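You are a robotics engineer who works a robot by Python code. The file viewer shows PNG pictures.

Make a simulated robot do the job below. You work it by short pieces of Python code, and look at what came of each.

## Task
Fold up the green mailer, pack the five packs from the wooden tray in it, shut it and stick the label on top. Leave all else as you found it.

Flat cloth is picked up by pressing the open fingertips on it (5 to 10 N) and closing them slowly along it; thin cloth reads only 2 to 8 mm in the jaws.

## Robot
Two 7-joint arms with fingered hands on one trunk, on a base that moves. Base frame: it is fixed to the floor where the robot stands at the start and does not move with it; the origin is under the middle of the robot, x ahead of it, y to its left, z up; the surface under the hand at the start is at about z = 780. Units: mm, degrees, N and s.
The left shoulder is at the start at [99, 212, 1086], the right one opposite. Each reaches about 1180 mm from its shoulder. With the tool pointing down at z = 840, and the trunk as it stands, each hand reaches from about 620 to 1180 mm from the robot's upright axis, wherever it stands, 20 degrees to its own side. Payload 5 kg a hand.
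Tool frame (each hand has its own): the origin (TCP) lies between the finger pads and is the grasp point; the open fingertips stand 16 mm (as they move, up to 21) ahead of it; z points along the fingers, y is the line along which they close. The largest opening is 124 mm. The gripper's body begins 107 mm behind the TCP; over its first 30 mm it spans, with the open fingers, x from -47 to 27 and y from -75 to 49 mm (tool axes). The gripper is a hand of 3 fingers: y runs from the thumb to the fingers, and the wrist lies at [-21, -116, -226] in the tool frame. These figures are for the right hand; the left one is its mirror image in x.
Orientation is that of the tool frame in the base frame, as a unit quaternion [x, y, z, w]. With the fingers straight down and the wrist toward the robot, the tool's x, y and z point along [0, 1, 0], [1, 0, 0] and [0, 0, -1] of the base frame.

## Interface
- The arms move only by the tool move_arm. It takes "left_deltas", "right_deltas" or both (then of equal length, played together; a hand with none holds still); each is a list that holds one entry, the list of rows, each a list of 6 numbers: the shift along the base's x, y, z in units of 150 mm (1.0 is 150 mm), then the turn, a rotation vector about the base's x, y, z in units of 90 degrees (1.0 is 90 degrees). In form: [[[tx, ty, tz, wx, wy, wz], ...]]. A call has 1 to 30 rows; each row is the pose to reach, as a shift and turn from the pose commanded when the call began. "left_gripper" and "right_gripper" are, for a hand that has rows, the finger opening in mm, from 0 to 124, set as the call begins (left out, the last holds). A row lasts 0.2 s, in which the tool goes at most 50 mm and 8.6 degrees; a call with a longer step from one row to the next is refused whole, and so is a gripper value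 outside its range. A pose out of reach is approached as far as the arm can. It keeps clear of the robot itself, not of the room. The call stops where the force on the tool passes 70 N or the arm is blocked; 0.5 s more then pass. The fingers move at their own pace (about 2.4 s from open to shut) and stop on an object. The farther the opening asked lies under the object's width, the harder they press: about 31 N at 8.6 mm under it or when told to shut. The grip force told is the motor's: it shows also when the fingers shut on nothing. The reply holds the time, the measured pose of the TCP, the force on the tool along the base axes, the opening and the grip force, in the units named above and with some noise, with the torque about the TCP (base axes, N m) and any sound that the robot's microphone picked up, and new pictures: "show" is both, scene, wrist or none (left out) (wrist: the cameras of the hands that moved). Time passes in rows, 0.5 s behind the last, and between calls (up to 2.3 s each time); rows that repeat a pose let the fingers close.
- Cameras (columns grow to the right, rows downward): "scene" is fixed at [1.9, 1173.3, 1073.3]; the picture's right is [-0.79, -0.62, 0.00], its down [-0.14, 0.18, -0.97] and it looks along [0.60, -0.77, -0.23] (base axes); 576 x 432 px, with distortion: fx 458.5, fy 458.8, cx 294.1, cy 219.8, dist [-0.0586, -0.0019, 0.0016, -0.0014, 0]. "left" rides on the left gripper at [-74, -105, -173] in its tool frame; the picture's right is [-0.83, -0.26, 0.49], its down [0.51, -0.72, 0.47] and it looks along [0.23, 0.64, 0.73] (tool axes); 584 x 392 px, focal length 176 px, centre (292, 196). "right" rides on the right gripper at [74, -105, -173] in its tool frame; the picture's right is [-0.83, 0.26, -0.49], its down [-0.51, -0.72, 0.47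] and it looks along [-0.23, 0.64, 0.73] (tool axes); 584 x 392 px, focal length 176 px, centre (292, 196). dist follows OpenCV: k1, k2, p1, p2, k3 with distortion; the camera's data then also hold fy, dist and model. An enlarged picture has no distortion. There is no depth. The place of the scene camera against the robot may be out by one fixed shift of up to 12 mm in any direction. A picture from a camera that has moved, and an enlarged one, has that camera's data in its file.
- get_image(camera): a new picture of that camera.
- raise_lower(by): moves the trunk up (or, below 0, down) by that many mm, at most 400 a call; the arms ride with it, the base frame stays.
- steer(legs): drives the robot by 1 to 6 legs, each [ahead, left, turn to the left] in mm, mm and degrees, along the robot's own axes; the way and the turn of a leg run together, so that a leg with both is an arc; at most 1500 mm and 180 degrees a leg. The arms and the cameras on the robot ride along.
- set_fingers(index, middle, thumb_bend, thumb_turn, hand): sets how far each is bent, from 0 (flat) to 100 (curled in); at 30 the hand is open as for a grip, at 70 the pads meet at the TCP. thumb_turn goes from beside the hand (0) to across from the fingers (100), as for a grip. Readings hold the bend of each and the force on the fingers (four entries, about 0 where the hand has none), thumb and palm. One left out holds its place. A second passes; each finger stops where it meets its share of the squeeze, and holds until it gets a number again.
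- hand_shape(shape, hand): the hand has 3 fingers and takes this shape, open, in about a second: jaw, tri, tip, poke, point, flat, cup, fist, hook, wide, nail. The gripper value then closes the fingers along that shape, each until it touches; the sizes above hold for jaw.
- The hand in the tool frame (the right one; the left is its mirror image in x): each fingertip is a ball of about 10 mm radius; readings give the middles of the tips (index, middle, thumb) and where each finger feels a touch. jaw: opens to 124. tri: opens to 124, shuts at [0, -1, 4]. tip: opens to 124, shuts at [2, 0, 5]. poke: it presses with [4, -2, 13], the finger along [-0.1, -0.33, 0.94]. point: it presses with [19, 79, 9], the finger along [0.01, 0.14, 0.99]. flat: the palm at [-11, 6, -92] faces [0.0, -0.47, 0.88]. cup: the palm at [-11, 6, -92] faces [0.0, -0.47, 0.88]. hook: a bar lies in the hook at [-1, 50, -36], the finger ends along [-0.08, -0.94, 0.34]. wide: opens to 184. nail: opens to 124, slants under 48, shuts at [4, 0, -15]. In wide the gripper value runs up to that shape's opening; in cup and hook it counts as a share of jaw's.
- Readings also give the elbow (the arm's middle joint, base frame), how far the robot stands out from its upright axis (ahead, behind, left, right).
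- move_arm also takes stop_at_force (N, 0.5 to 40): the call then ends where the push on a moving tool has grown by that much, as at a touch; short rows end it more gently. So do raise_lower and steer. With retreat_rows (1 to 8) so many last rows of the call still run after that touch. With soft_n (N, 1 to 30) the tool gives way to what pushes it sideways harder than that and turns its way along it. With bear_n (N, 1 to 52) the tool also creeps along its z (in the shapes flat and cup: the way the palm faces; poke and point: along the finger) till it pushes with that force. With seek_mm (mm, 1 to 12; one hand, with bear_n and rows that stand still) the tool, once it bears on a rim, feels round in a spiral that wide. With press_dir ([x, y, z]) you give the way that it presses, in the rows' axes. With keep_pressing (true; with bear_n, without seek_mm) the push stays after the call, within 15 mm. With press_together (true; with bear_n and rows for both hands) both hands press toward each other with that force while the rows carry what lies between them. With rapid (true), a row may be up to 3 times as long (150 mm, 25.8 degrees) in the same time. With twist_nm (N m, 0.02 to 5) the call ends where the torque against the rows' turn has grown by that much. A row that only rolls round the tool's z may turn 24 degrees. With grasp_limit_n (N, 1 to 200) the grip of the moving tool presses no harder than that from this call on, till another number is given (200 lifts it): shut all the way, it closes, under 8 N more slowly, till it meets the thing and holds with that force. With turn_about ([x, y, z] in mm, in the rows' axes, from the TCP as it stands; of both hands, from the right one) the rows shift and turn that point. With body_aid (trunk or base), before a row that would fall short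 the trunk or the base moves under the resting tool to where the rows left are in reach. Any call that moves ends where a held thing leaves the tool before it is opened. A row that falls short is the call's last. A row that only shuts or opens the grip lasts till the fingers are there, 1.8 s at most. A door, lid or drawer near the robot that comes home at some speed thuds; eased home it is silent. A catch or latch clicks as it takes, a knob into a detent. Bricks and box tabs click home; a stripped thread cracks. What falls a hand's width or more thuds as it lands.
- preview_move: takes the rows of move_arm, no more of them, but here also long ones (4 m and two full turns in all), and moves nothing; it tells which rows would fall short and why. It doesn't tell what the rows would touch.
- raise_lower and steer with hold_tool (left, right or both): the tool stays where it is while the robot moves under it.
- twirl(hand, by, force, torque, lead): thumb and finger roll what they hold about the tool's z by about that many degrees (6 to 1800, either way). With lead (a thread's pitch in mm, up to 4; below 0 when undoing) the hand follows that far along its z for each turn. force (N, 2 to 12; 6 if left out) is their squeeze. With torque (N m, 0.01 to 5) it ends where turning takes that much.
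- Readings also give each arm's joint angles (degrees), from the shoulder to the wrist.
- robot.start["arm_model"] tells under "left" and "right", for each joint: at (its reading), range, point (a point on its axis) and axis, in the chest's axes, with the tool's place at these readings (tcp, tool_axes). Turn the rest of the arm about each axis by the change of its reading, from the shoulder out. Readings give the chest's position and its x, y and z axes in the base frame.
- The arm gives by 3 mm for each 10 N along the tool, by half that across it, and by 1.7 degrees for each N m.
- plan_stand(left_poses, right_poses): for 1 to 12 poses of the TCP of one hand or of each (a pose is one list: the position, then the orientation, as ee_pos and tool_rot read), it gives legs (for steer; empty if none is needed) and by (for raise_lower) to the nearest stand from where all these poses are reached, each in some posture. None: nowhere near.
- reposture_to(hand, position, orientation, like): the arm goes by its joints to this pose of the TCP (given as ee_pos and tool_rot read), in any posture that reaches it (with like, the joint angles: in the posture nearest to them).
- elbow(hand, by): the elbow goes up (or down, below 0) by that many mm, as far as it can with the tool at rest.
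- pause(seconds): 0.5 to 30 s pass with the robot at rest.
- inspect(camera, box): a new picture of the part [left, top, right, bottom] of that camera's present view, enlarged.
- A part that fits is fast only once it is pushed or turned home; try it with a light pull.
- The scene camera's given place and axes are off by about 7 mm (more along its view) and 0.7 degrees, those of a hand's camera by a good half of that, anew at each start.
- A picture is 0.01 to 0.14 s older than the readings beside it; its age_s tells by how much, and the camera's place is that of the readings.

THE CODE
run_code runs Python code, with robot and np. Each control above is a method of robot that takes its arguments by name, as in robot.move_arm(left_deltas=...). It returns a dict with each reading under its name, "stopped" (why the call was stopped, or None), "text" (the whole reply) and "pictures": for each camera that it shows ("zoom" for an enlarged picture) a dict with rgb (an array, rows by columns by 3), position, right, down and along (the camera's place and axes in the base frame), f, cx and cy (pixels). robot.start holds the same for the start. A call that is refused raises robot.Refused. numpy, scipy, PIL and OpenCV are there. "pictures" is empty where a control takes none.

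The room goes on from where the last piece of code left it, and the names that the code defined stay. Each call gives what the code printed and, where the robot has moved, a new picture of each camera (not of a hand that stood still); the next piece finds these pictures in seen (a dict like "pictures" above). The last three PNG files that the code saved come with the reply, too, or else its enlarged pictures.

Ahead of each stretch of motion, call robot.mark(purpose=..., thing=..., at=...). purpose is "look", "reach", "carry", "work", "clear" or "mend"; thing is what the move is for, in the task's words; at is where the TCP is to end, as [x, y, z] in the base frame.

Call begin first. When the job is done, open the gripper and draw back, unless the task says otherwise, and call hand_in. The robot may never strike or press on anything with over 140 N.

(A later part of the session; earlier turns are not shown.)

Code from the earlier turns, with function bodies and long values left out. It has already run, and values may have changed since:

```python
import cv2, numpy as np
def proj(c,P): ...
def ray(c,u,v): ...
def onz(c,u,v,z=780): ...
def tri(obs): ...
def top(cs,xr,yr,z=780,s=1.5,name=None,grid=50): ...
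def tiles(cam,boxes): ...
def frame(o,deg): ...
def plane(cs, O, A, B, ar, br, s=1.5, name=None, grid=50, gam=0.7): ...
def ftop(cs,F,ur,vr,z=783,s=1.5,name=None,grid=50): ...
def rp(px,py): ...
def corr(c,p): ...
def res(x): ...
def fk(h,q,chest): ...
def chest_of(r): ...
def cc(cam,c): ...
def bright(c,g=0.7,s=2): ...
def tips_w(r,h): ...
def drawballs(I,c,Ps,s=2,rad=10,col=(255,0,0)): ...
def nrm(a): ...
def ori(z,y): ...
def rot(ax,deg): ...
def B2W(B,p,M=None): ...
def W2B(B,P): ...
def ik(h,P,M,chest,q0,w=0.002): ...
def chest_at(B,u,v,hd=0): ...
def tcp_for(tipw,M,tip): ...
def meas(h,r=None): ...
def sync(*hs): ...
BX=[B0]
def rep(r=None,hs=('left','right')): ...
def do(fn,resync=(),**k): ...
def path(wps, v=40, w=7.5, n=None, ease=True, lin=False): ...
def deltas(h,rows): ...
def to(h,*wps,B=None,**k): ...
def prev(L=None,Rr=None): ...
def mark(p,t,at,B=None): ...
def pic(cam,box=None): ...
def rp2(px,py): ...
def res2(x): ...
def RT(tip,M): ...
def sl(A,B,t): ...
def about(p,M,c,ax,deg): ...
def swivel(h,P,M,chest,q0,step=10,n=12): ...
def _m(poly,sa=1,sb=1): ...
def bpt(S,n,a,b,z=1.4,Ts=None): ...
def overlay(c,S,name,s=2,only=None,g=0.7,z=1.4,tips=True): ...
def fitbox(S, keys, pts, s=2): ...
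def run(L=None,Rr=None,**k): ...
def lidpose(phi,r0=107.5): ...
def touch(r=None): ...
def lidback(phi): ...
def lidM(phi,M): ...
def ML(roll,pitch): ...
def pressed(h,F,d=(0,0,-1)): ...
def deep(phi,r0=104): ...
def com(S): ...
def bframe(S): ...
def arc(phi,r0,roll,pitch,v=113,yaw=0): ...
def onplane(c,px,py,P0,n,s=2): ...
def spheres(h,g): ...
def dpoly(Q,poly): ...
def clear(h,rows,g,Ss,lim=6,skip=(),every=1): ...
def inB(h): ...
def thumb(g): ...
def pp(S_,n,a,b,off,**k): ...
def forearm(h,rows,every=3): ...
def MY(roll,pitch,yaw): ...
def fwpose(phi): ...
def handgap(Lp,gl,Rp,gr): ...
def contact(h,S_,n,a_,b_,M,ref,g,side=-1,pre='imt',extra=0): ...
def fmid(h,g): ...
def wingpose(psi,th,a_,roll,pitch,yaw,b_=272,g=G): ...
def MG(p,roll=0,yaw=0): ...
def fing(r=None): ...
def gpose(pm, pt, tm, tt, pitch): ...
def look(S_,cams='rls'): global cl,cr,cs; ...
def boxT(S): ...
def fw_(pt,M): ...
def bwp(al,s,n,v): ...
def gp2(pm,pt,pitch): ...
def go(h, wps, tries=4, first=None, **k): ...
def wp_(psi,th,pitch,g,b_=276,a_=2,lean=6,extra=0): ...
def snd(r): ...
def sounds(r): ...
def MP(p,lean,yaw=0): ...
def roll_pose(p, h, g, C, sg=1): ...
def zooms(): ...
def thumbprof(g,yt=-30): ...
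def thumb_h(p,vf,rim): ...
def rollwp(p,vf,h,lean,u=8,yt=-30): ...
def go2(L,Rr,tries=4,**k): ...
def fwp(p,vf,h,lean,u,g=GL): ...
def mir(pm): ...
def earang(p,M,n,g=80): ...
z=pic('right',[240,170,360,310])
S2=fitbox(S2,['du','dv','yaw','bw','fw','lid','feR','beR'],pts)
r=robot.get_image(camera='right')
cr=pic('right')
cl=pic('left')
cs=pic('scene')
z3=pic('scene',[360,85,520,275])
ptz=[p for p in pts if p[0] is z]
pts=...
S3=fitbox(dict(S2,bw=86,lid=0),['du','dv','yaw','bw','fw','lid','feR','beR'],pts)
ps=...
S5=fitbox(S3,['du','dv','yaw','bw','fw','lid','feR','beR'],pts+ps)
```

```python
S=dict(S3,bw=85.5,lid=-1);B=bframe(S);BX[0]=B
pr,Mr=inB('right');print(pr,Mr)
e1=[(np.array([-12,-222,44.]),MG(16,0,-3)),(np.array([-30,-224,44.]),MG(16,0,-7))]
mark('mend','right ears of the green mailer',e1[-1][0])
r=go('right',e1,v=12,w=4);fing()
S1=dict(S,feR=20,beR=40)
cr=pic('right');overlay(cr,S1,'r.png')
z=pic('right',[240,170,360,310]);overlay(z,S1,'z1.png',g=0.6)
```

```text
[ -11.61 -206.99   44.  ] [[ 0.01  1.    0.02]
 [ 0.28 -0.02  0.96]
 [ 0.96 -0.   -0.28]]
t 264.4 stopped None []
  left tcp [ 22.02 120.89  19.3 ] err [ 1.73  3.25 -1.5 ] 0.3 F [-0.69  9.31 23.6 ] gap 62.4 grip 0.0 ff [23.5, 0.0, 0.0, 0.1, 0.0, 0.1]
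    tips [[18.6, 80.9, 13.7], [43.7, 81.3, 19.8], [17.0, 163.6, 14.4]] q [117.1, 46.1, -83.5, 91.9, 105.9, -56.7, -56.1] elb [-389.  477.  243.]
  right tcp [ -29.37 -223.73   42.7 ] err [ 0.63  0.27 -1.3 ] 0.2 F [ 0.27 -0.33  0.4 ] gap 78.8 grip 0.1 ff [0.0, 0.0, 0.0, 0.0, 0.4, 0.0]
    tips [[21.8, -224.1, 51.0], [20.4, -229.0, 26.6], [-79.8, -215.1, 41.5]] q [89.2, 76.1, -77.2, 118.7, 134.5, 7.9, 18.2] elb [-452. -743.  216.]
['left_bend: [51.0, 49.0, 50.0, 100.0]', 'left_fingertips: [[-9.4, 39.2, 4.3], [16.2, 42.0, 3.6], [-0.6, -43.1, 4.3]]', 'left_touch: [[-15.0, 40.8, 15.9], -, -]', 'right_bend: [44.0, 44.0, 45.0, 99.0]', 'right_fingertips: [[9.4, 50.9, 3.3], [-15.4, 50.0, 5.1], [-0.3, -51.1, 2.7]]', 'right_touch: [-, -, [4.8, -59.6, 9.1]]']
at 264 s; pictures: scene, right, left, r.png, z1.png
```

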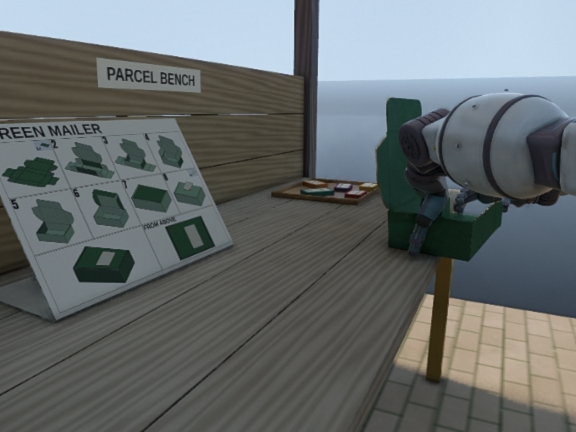

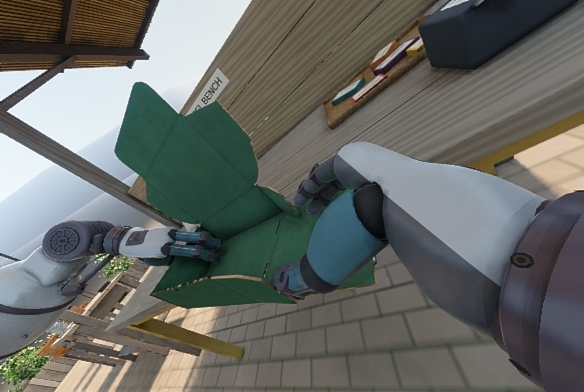

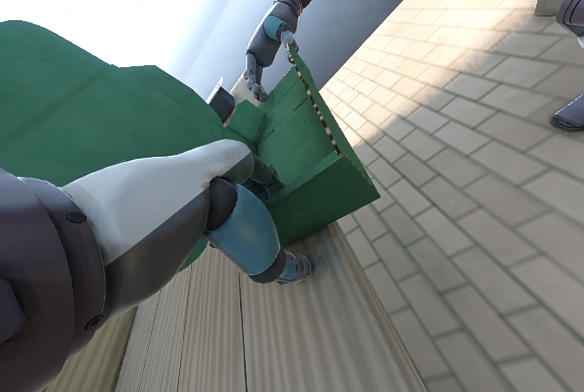

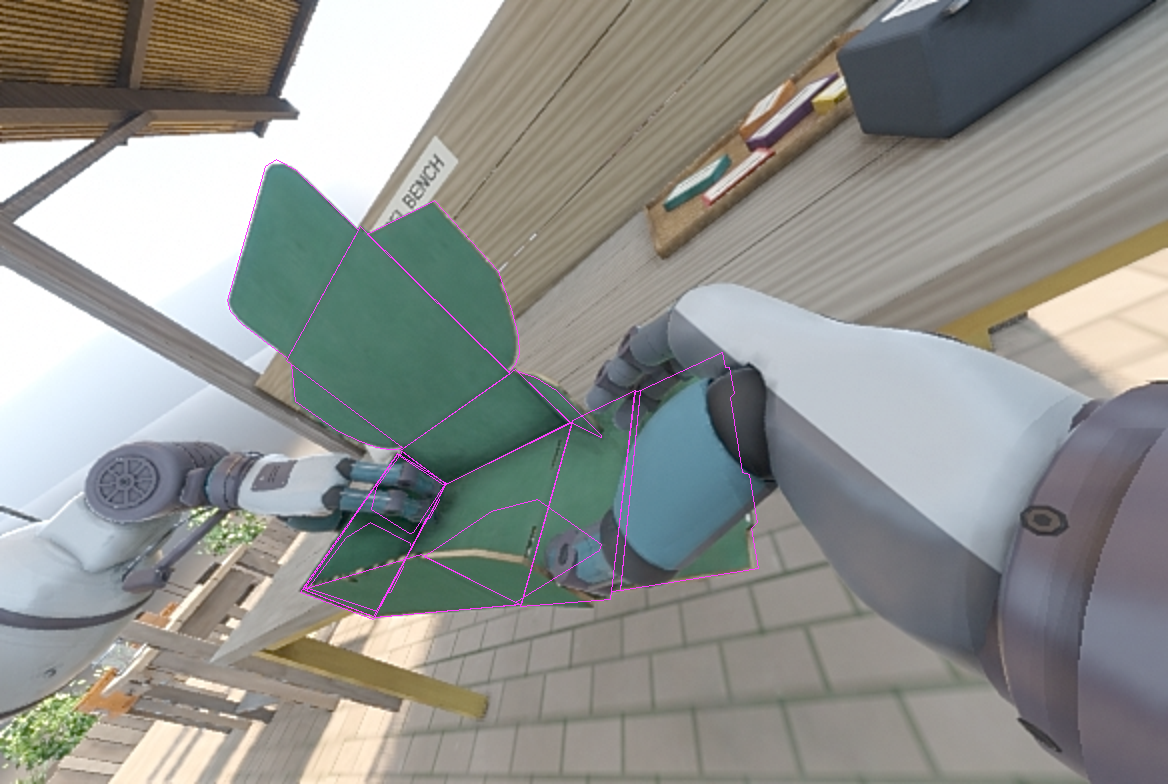

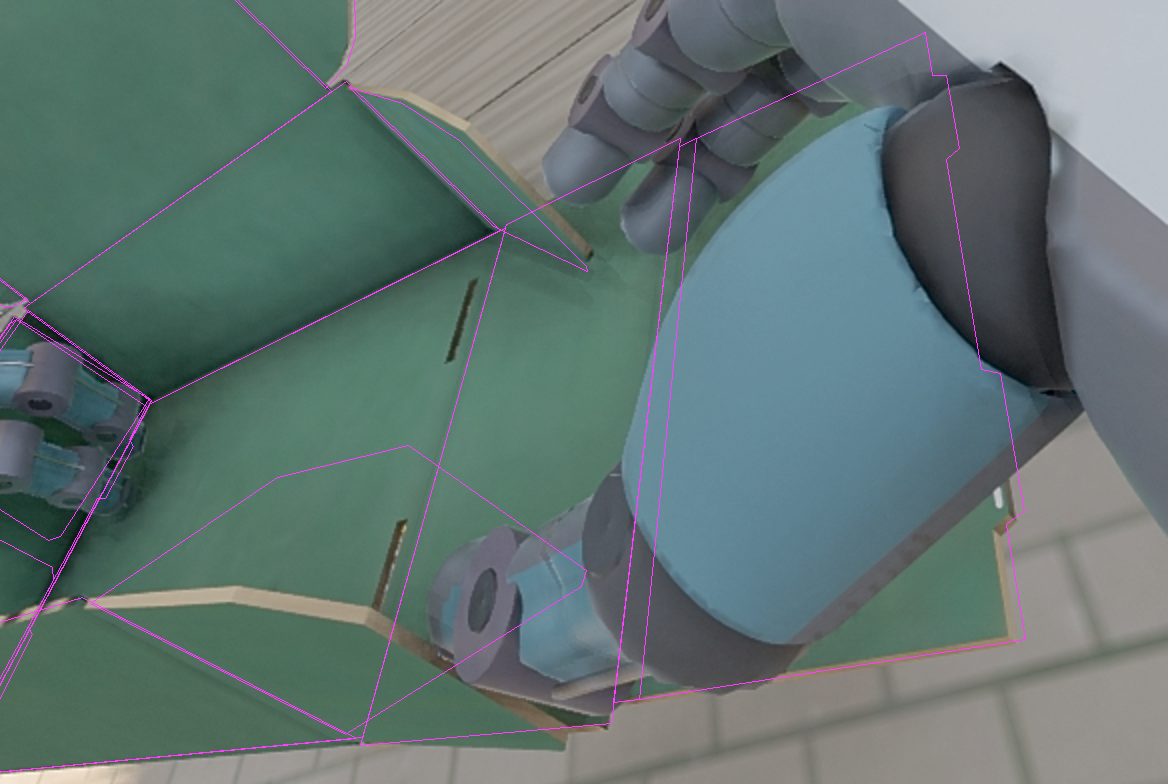

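```python
e1=[(np.array([-36,-234,44.]),MG(16,0,-8)),(np.array([-50,-230,44.]),MG(16,0,-10)),(np.array([-51,-210,44.]),MG(16,0,-12))]
e2=[(np.array([-16,-206,44.]),MG(15,0,-11)),(np.array([0,-197,44.]),MG(14,0,-6)),(np.array([0,-165,44.]),MG(13))]
forearm('right',to('right',*(e1+e2),v=14,w=4),3)
mark('work','right ears of the green mailer',e2[-1][0])
r=go('right',e1+e2,v=14,w=4,stop_at_force=10) if False else go('right',e1+e2,v=12,w=4);fing()
S1=dict(S,feR=55,beR=55)
look(S1,'rl')
```

```text
forearm 0 192 0.0 [89, 77, -77, 119, 135, 8, 18] [-669, -669, 222]
  forearm 3 221 0.0 [94, 77, -85, 125, 148, 19, 6] [-663, -669, 227]
  forearm 6 175 0.0 [93, 73, -81, 118, 145, 13, 9] [-640, -659, 210]
  forearm 9 131 0.0 [84, 67, -68, 112, 143, 0, 8] [-618, -640, 167]
  forearm 10 127 0.0 [84, 67, -68, 111, 143, -1, 8] [-614, -637, 164]
t 267.5 stopped None []
  left tcp [ 22.33 118.95  19.6 ] err [ 2.04  1.31 -1.2 ] 0.4 F [ 3.46  4.48 21.8 ] gap 60.1 grip 0.0 ff [23.0, 0.0, 0.0, 0.0, 0.1, 0.1]
    tips [[19.8, 84.0, 14.0], [44.1, 79.4, 20.1], [17.3, 161.7, 14.7]] q [116.9, 45.8, -83.6, 91.8, 105.6, -56.3, -55.9] elb [-388.  473.  247.]
  right tcp [   0.12 -165.35   43.5 ] err [ 0.12 -0.35 -0.5 ] 0.4 F [-2.72 -4.15  1.  ] gap 76.6 grip 0.0 ff [5.1, 0.0, 0.0, 0.0, 1.0, 0.1]
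    tips [[45.6, -158.7, 50.8], [50.2, -163.7, 27.6], [-50.0, -163.0, 42.1]] q [82.0, 66.2, -65.6, 111.2, 136.8, -1.5, 13.2] elb [-411. -706.  157.]
['left_bend: [55.0, 49.0, 50.0, 100.0]', 'left_fingertips: [[-8.0, 34.3, 4.5], [16.2, 42.0, 3.6], [-0.6, -43.1, 4.3]]', 'left_touch: [[-13.2, 34.6, 14.8], -, -]', 'right_bend: [47.0, 44.0, 45.0, 99.0]', 'right_fingertips: [[8.3, 45.5, 4.8], [-15.4, 50.0, 5.1], [-0.5, -50.1, 2.6]]', 'right_touch: [[12.9, 49.8, 13.5], -, [4.8, -61.1, 5.9]]']
at 268 s; pictures: scene, right, r.png, l.png
```

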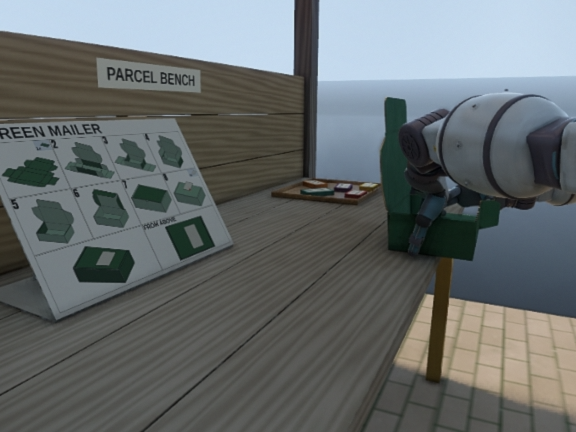

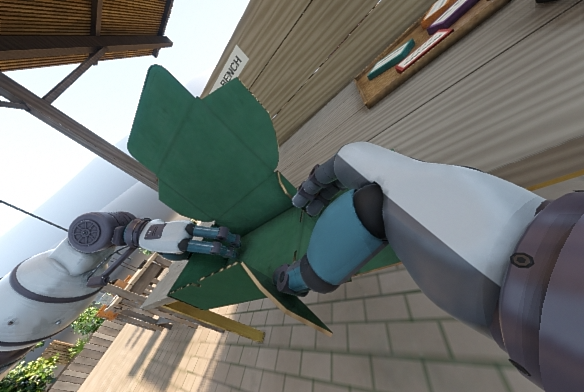

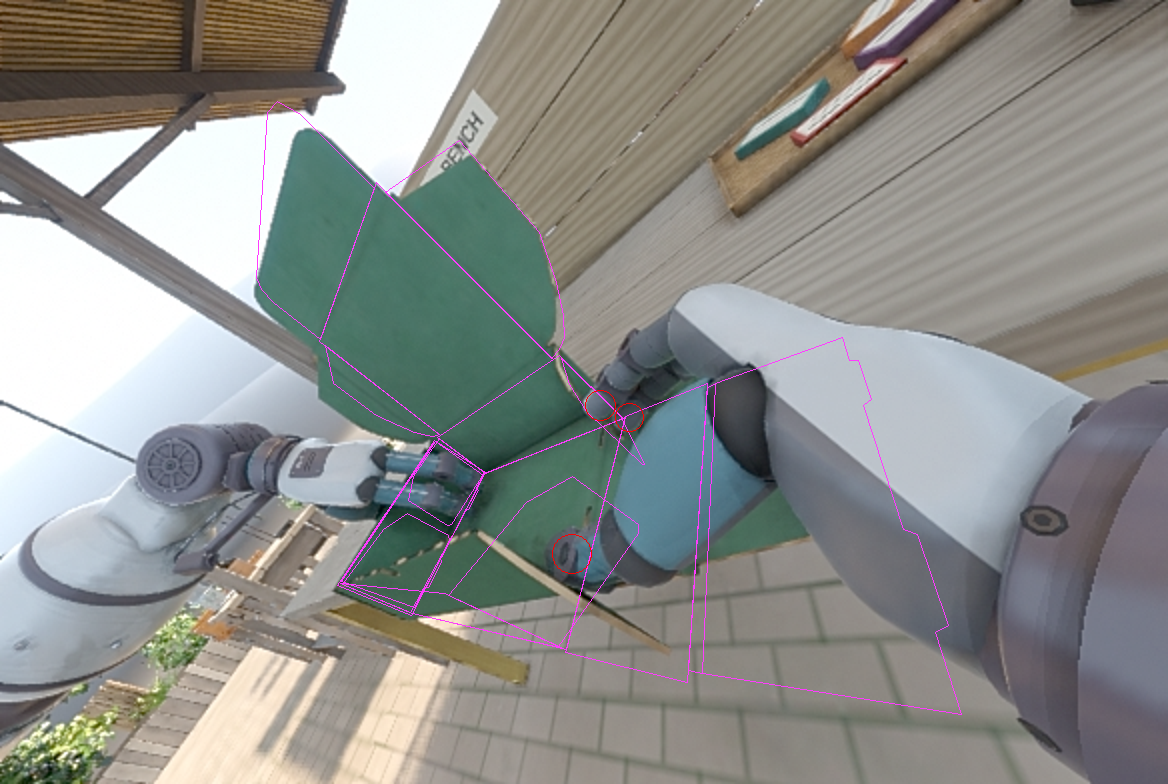

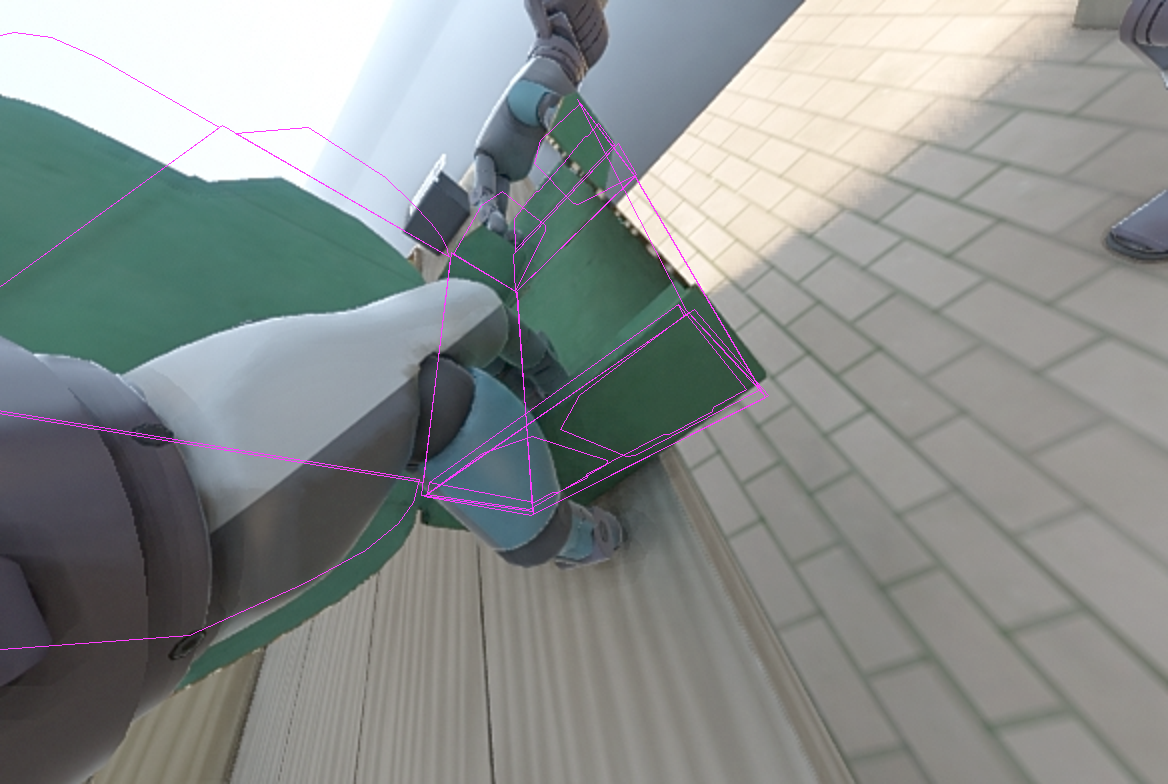

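```python
cr=pic('right');cl=pic('left');bright(cr,0.6,2).save('r0.png')
z=pic('right',[220,160,360,340]);bright(z,0.6,2).save('z1.png')
z3=pic('scene',[360,85,520,275]);bright(z3,0.5,2).save('z3.png')
```

```text
at 268 s; pictures: r0.png, z1.png, z3.png
```

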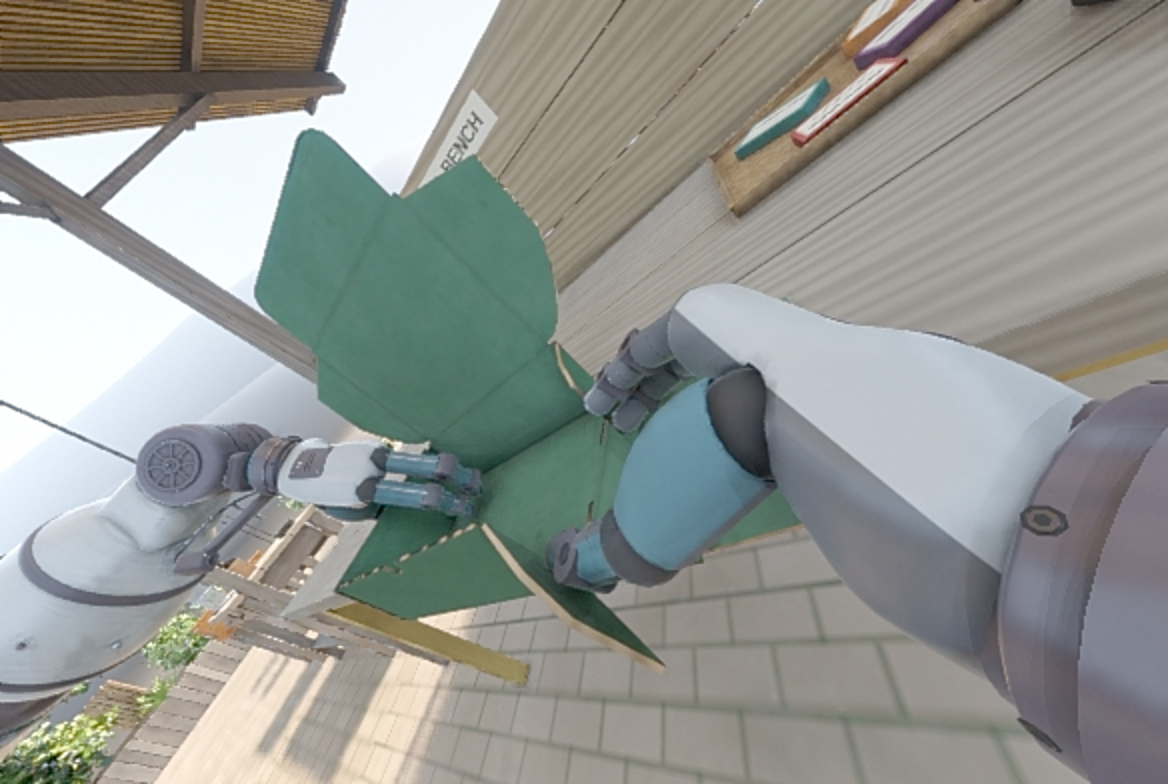

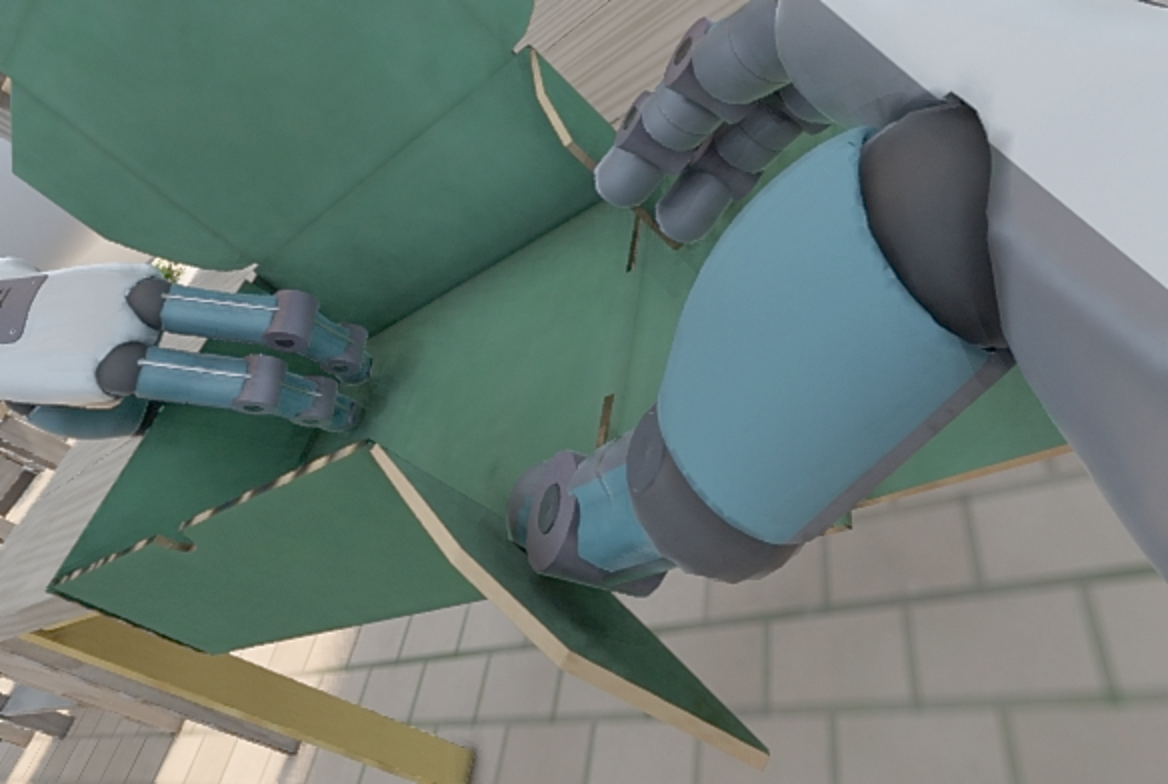

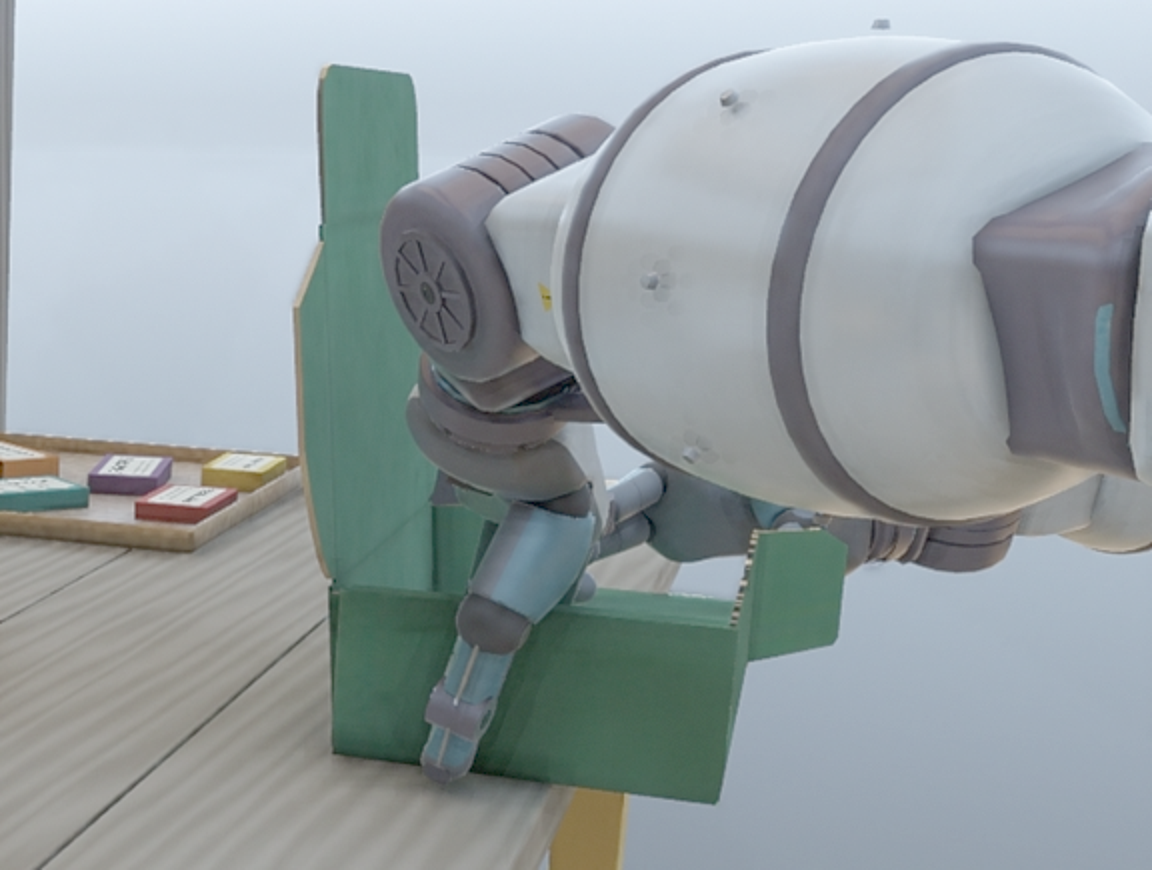

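```python
pts=[(z,'bw',162,-125.5,528,46),(z,'bw',162,125.5,255,266),(z,'base',82.3,119,372,335),(z,'base',29,-121,630,270),(z,'base',-29,-121,609,396),(z,'beR',156.5,-180,541,95),(z,'beR',144.3,-204.2,567,143),(z,'beR',90,-204.2,677,246),(z,'fw',-161,-124.5,372,444),(z,'feR',-156.5,-180,457,555),(z,'feR',-144.3,-204.2,565,662),(z,'feR',-90,-204.2,768,762),(z,'fw',-162,125.5,55,588),(z,'base',-83.7,127.8,212,653),(z,'oR',-85.4,-206.5,850,528),(cr,'lid',327,-117.4,400,195),(cr,'dR',295.3,-185.6,475,154)]
ps=[(z3,'oL',-85.4,127.8,716,803),(z3,'oL',-85.4,206.5,736,627),(z3,'oL',85.4,127.8,333,753),(z3,'oL',85.4,206.5,331,588),(z3,'dL',295.3,185.6,296,306),(z3,'lid',327,117.4,321,226),(z3,'fw',-162,-125.5,753,531),(z3,'feR',-144.3,-204.2,846,545),(z3,'feR',-90,-204.2,838,640)]
keys=['du','dv','yaw','bw','fw','lid','feR','beR']
S3=fitbox(dict(S,yaw=2,feR=-40,beR=55),keys,pts)
S5=fitbox(S3,keys,pts+ps)
overlay(z,S5,'z1.png',g=0.6);overlay(cl,S5,'l.png');overlay(z3,S5,'s.png')
```

```text
{'du': np.float64(-93.5), 'dv': np.float64(12.0), 'yaw': np.float64(0.9), 'bw': np.float64(84.6), 'fw': np.float64(89.5), 'lid': np.float64(-1.2), 'feR': np.float64(-34.5), 'beR': np.float64(65.8)} res mm [ 1.3 -0.4  1.2  1.9 -5.5  6.3  1.2 -0.4  0.7  1.6 -0.2 -0.2  0.3 -0.2  0.   0.6 -1.   1.  -0.   1.5 -0.1  0.   0.5 -0.7  0.4 -2.1  3.2 -3.  -0.9
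 -1.  -1.5 -2.7  1.5  0.6]
{'du': np.float64(-93.5), 'dv': np.float64(11.4), 'yaw': np.float64(1.1), 'bw': np.float64(84.8), 'fw': np.float64(90.1), 'lid': np.float64(-0.0), 'feR': np.float64(-35.3), 'beR': np.float64(66.3)} res mm [ 1.6 -0.7  1.   2.3 -5.4  6.5  1.6 -0.9  1.3  1.1 -0.1 -0.1  0.4 -0.1  0.1  0.6 -0.1 -0.4  0.2  0.6 -0.3 -0.4  0.4 -0.3  1.1 -2.9  3.5 -2.6 -0.1
 -1.8 -4.4 -2.3  0.   0.5  0.6  0.6  0.2  1.2 -1.8 -0.2  3.9  0.6 -4.   1.1  0.3  0.   2.6 -1.5  1.1  1.4 -1.   0.9]
at 268 s; pictures: z1.png, l.png, s.png
```

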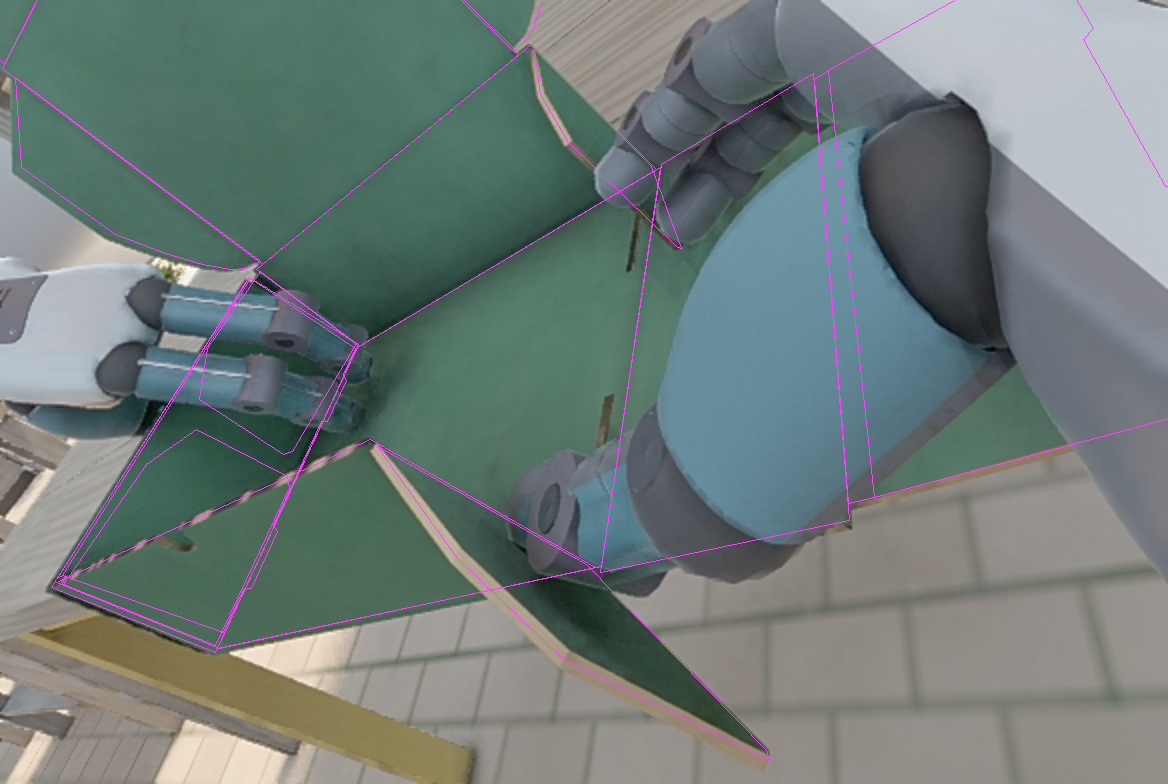

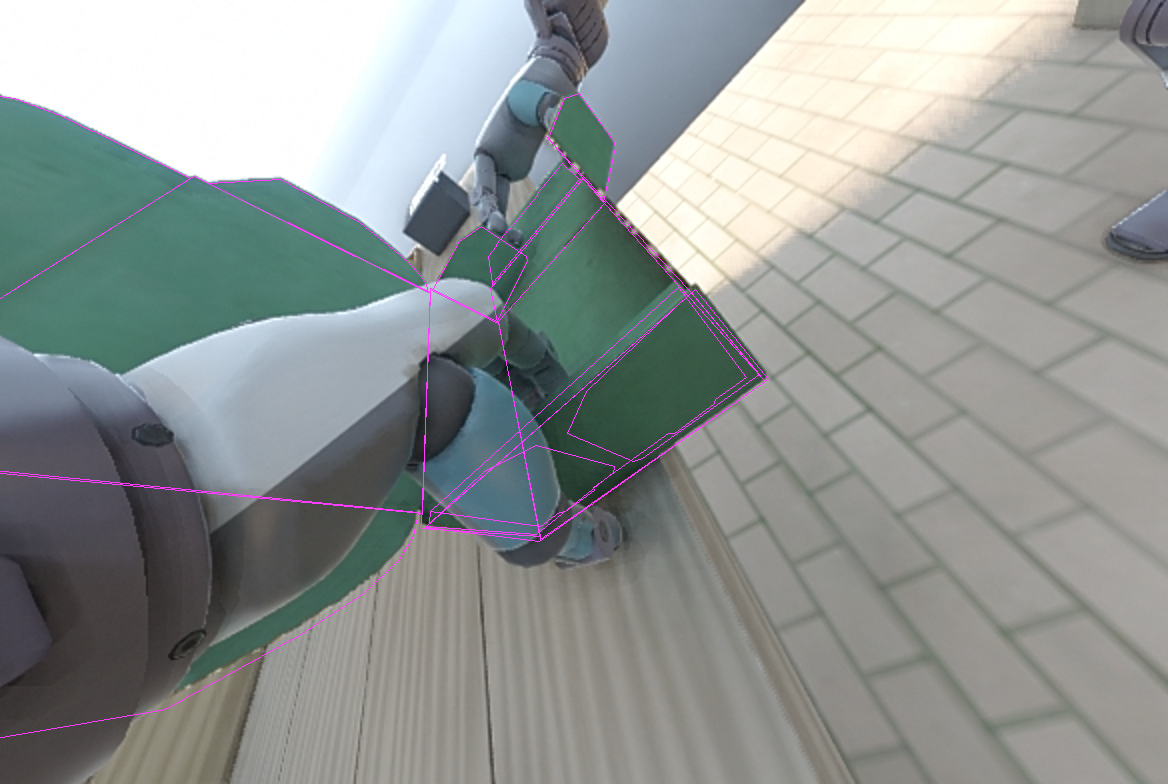

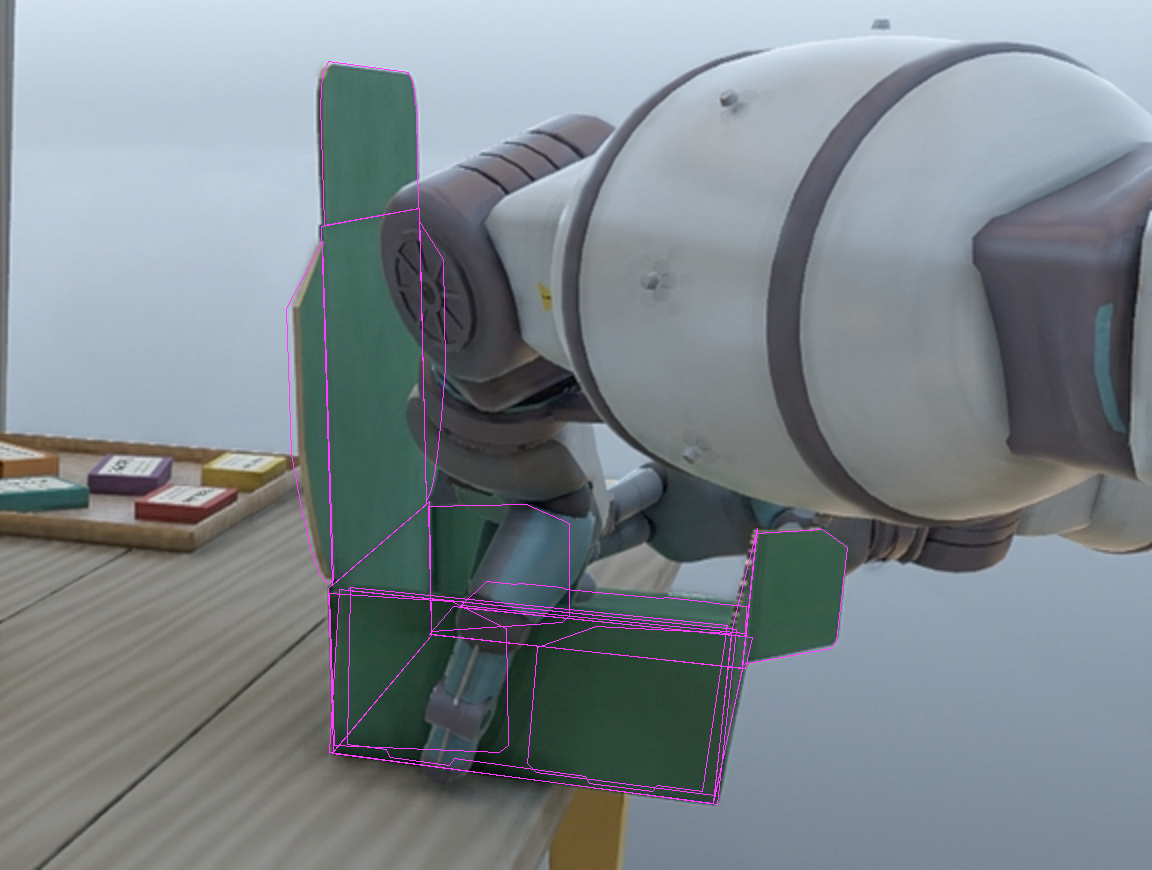

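```python
S=dict(S5,feR=-8,beR=44);B=bframe(S);BX[0]=B
pr,Mr=inB('right');print(pr,Mr)
e1=[(np.array([-36,-200,44.]),MG(14,0,-5)),(np.array([-25,-230,44.]),MG(14,0,0))]
mark('mend','right ears of the green mailer',e1[-1][0])
r=go('right',e1,v=20,w=4)
r=do(robot.hand_shape,shape='wide',hand='right');rep(r,('right',));fing()
cr=pic('right');overlay(cr,S,'r.png')
z=pic('right',[220,160,360,340]);overlay(z,S,'z1.png',g=0.6)
```

```text
[ -41.79 -167.61   44.  ] [[ 0.03  0.99  0.15]
 [ 0.22 -0.16  0.96]
 [ 0.97 -0.   -0.22]]
t 269.6 stopped None []
  left tcp [ 22.67 109.66  20.5 ] err [ 0.52  1.21 -0.3 ] 0.5 F [ 2.09  2.45 20.7 ] gap 66.7 grip 0.1 ff [20.7, 0.0, 0.0, 0.0, 0.1, 0.1]
    tips [[14.0, 64.5, 14.9], [37.8, 67.1, 21.3], [24.5, 152.6, 15.2]] q [116.7, 46.0, -83.4, 91.8, 106.1, -56.3, -56.3] elb [-327.  524.  245.]
  right tcp [ -25.32 -230.42   43.6 ] err [-0.32 -0.42 -0.4 ] 0.3 F [-1.02 -0.35 -0.6 ] gap 79.9 grip 0.0 ff [0.0, 0.1, 0.1, 0.0, 0.1, 0.1]
    tips [[25.3, -223.6, 51.7], [24.7, -229.0, 27.5], [-75.7, -227.2, 42.7]] q [72.8, 63.4, -48.4, 99.5, 141.4, -25.4, 4.2] elb [-541. -626.  123.]
t 270.5 stopped None []
  right tcp [ -25.25 -230.54   43.7 ] err [-0.25 -0.54 -0.3 ] 0.3 F [0.12 0.07 0.1 ] gap 183.7 grip 0.0 ff [0.0, 0.0, 0.1, 0.1, 0.1, 0.0]
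    tips [[74.0, -245.9, 57.6], [74.8, -250.3, 32.0], [-127.4, -247.9, 47.9]] q [72.8, 63.4, -48.4, 99.6, 141.4, -25.3, 4.2] elb [-541. -626.  123.]
['left_bend: [48.0, 49.0, 49.0, 100.0]', 'left_fingertips: [[-8.3, 43.9, 5.0], [16.2, 42.0, 3.6], [-0.6, -43.1, 4.3]]', 'left_touch: [[-13.0, 46.3, 16.1], -, -]', 'right_bend: [15.0, 17.0, 1.0, 100.0]', 'right_fingertips: [[9.2, 99.3, -18.4], [-16.7, 99.9, -16.5], [0.4, -102.2, -17.7]]']
at 271 s; pictures: scene, right, left, r.png, z1.png
```

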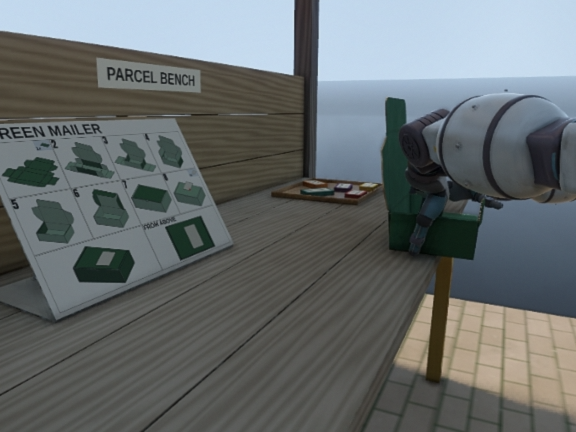

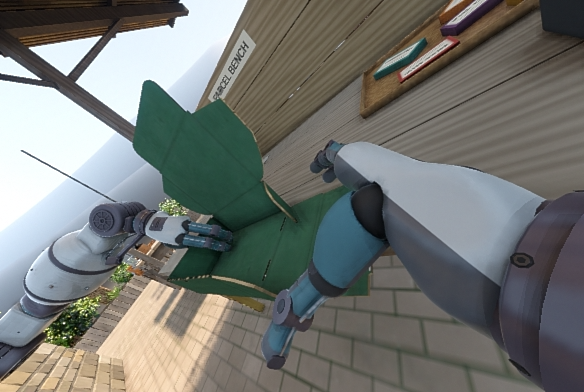

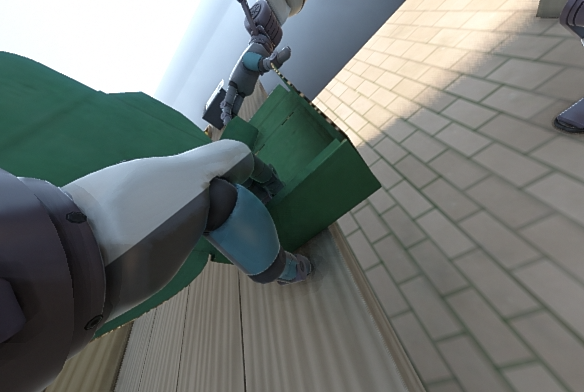

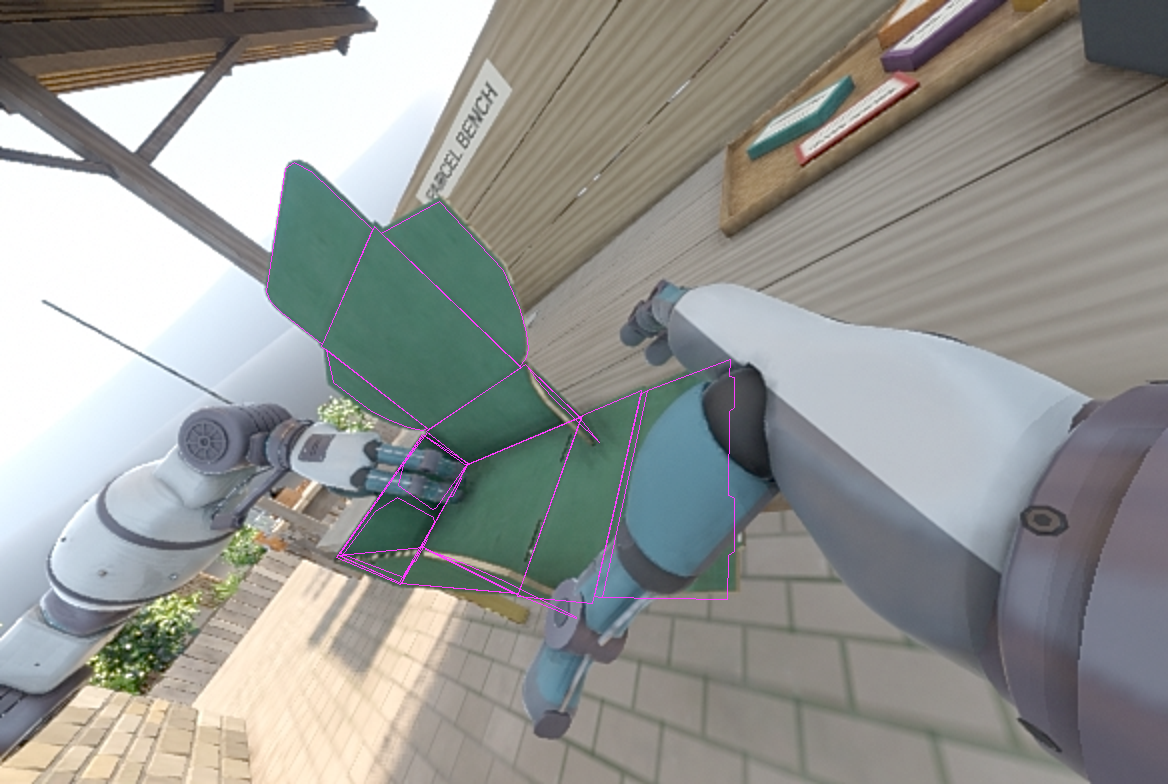

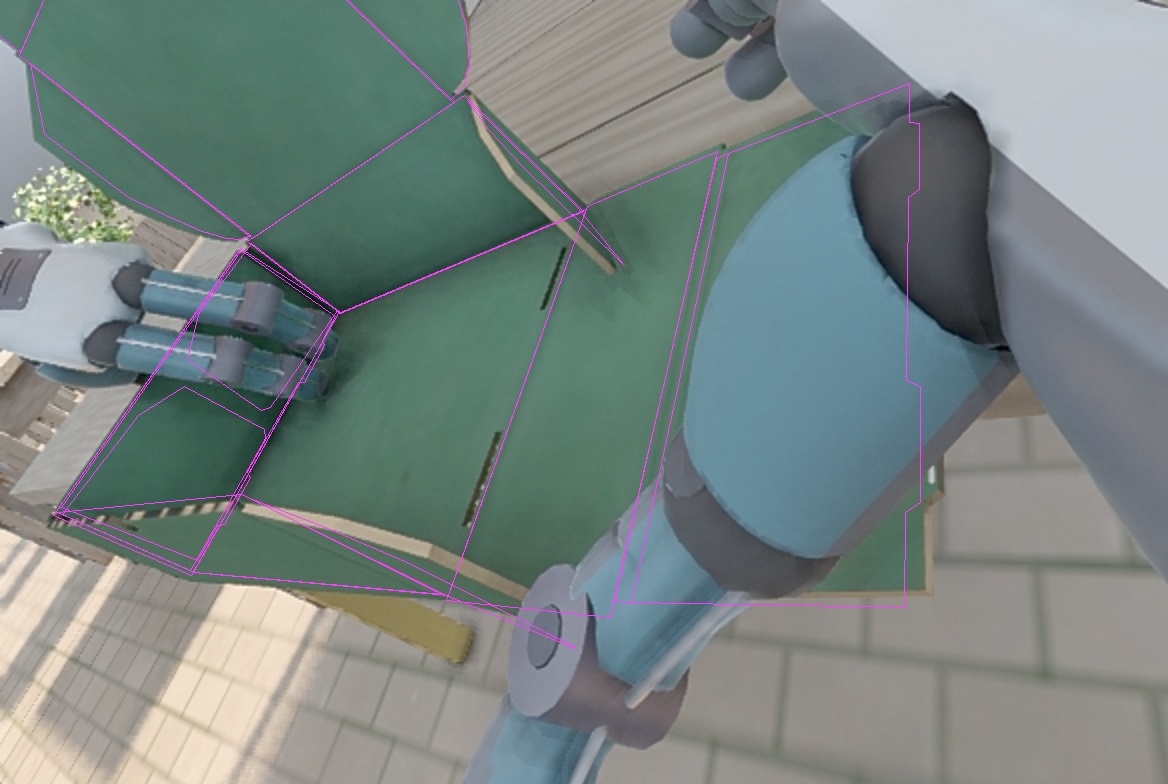

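```python
S.update(dv=8.5,feR=0,beR=48);B=bframe(S);BX[0]=B
mark('reach','right ears of the green mailer',(-20,-166,44))
r=go('right',[(np.array([-20,-166,44.]),MG(14))],v=22,rg=166);fing()
if not r['stopped'] and max(r['right_finger forces'])<2:
    mark('work','right ears of the green mailer',(0,-172,44))
    Rr=to('right',(np.array([-1,-172,44.]),MG(13)),n=9)
    r=run(None,Rr,rg=80);fing()
cr=pic('right');overlay(cr,dict(S,feR=45,beR=52),'r.png')
z=pic('right',[220,160,360,340]);overlay(z,dict(S,feR=45,beR=52),'z1.png',g=0.6)
```

```text
t 271.8 stopped None []
  left tcp [ 22.55 109.12  20.4 ] err [ 0.34 -2.26 -0.4 ] 0.5 F [ 0.69 -4.11 21.  ] gap 65.4 grip 0.1 ff [20.8, 0.0, 0.1, 0.0, 0.1, 0.0]
    tips [[14.7, 65.3, 14.9], [37.7, 66.6, 21.2], [24.3, 152.1, 15.1]] q [116.8, 45.9, -83.3, 92.0, 106.1, -56.2, -56.1] elb [-325.  526.  244.]
  right tcp [ -19.71 -166.42   43.3 ] err [ 0.29 -0.42 -0.7 ] 0.3 F [-0.45  0.63 -0.1 ] gap 168.7 grip 13.3 ff [0.1, 0.0, 0.0, 0.0, 0.2, 0.1]
    tips [[66.6, -172.4, 54.1], [70.1, -179.1, 30.7], [-106.8, -173.9, 43.7]] q [78.9, 60.9, -56.2, 102.5, 135.3, -18.6, 11.0] elb [-515. -615.  125.]
['left_bend: [48.0, 49.0, 49.0, 100.0]', 'left_fingertips: [[-7.6, 43.9, 5.0], [16.2, 42.0, 3.6], [-0.6, -43.1, 4.3]]', 'left_touch: [[-13.0, 46.1, 15.9], -, -]', 'right_bend: [25.0, 22.0, 1.0, 100.0]', 'right_fingertips: [[8.6, 86.3, -8.6], [-15.8, 89.7, -9.4], [-1.0, -87.1, -7.2]]']
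t 274.9 stopped None []
  left tcp [ 22.72 107.42  20.3 ] err [ 0.52 -3.96 -0.5 ] 0.8 F [ 1.93 -6.49 22.1 ] gap 64.3 grip 0.0 ff [22.2, 0.0, 0.0, 0.1, 0.0, 0.0]
    tips [[14.0, 64.9, 14.6], [38.0, 64.9, 21.3], [24.4, 150.4, 14.9]] q [116.7, 45.9, -83.3, 92.0, 106.0, -56.0, -55.9] elb [-325.  526.  244.]
  right tcp [  -0.33 -171.36   43.1 ] err [ 0.67  0.64 -0.9 ] 0.3 F [-1.51 -0.23  0.7 ] gap 87.9 grip 5.1 ff [0.2, 0.0, 0.0, 0.0, 1.2, 0.1]
    tips [[41.8, -165.0, 49.9], [42.9, -169.7, 27.7], [-62.4, -169.1, 41.5]] q [78.8, 58.8, -54.5, 99.1, 136.0, -21.1, 10.2] elb [-503. -605.  113.]
['left_bend: [49.0, 49.0, 49.0, 100.0]', 'left_fingertips: [[-8.7, 42.6, 5.1], [16.2, 42.0, 3.6], [-0.6, -43.1, 4.3]]', 'left_touch: [[-13.8, 44.5, 16.0], -, -]', 'right_bend: [49.0, 48.0, 35.0, 99.0]', 'right_fingertips: [[8.0, 42.2, 4.5], [-14.7, 43.2, 4.9], [-1.0, -62.1, 2.9]]', 'right_touch: [[12.8, 44.5, 15.2], -, [0.5, -55.0, 11.2]]']
at 275 s; pictures: scene, right, r.png, z1.png
```

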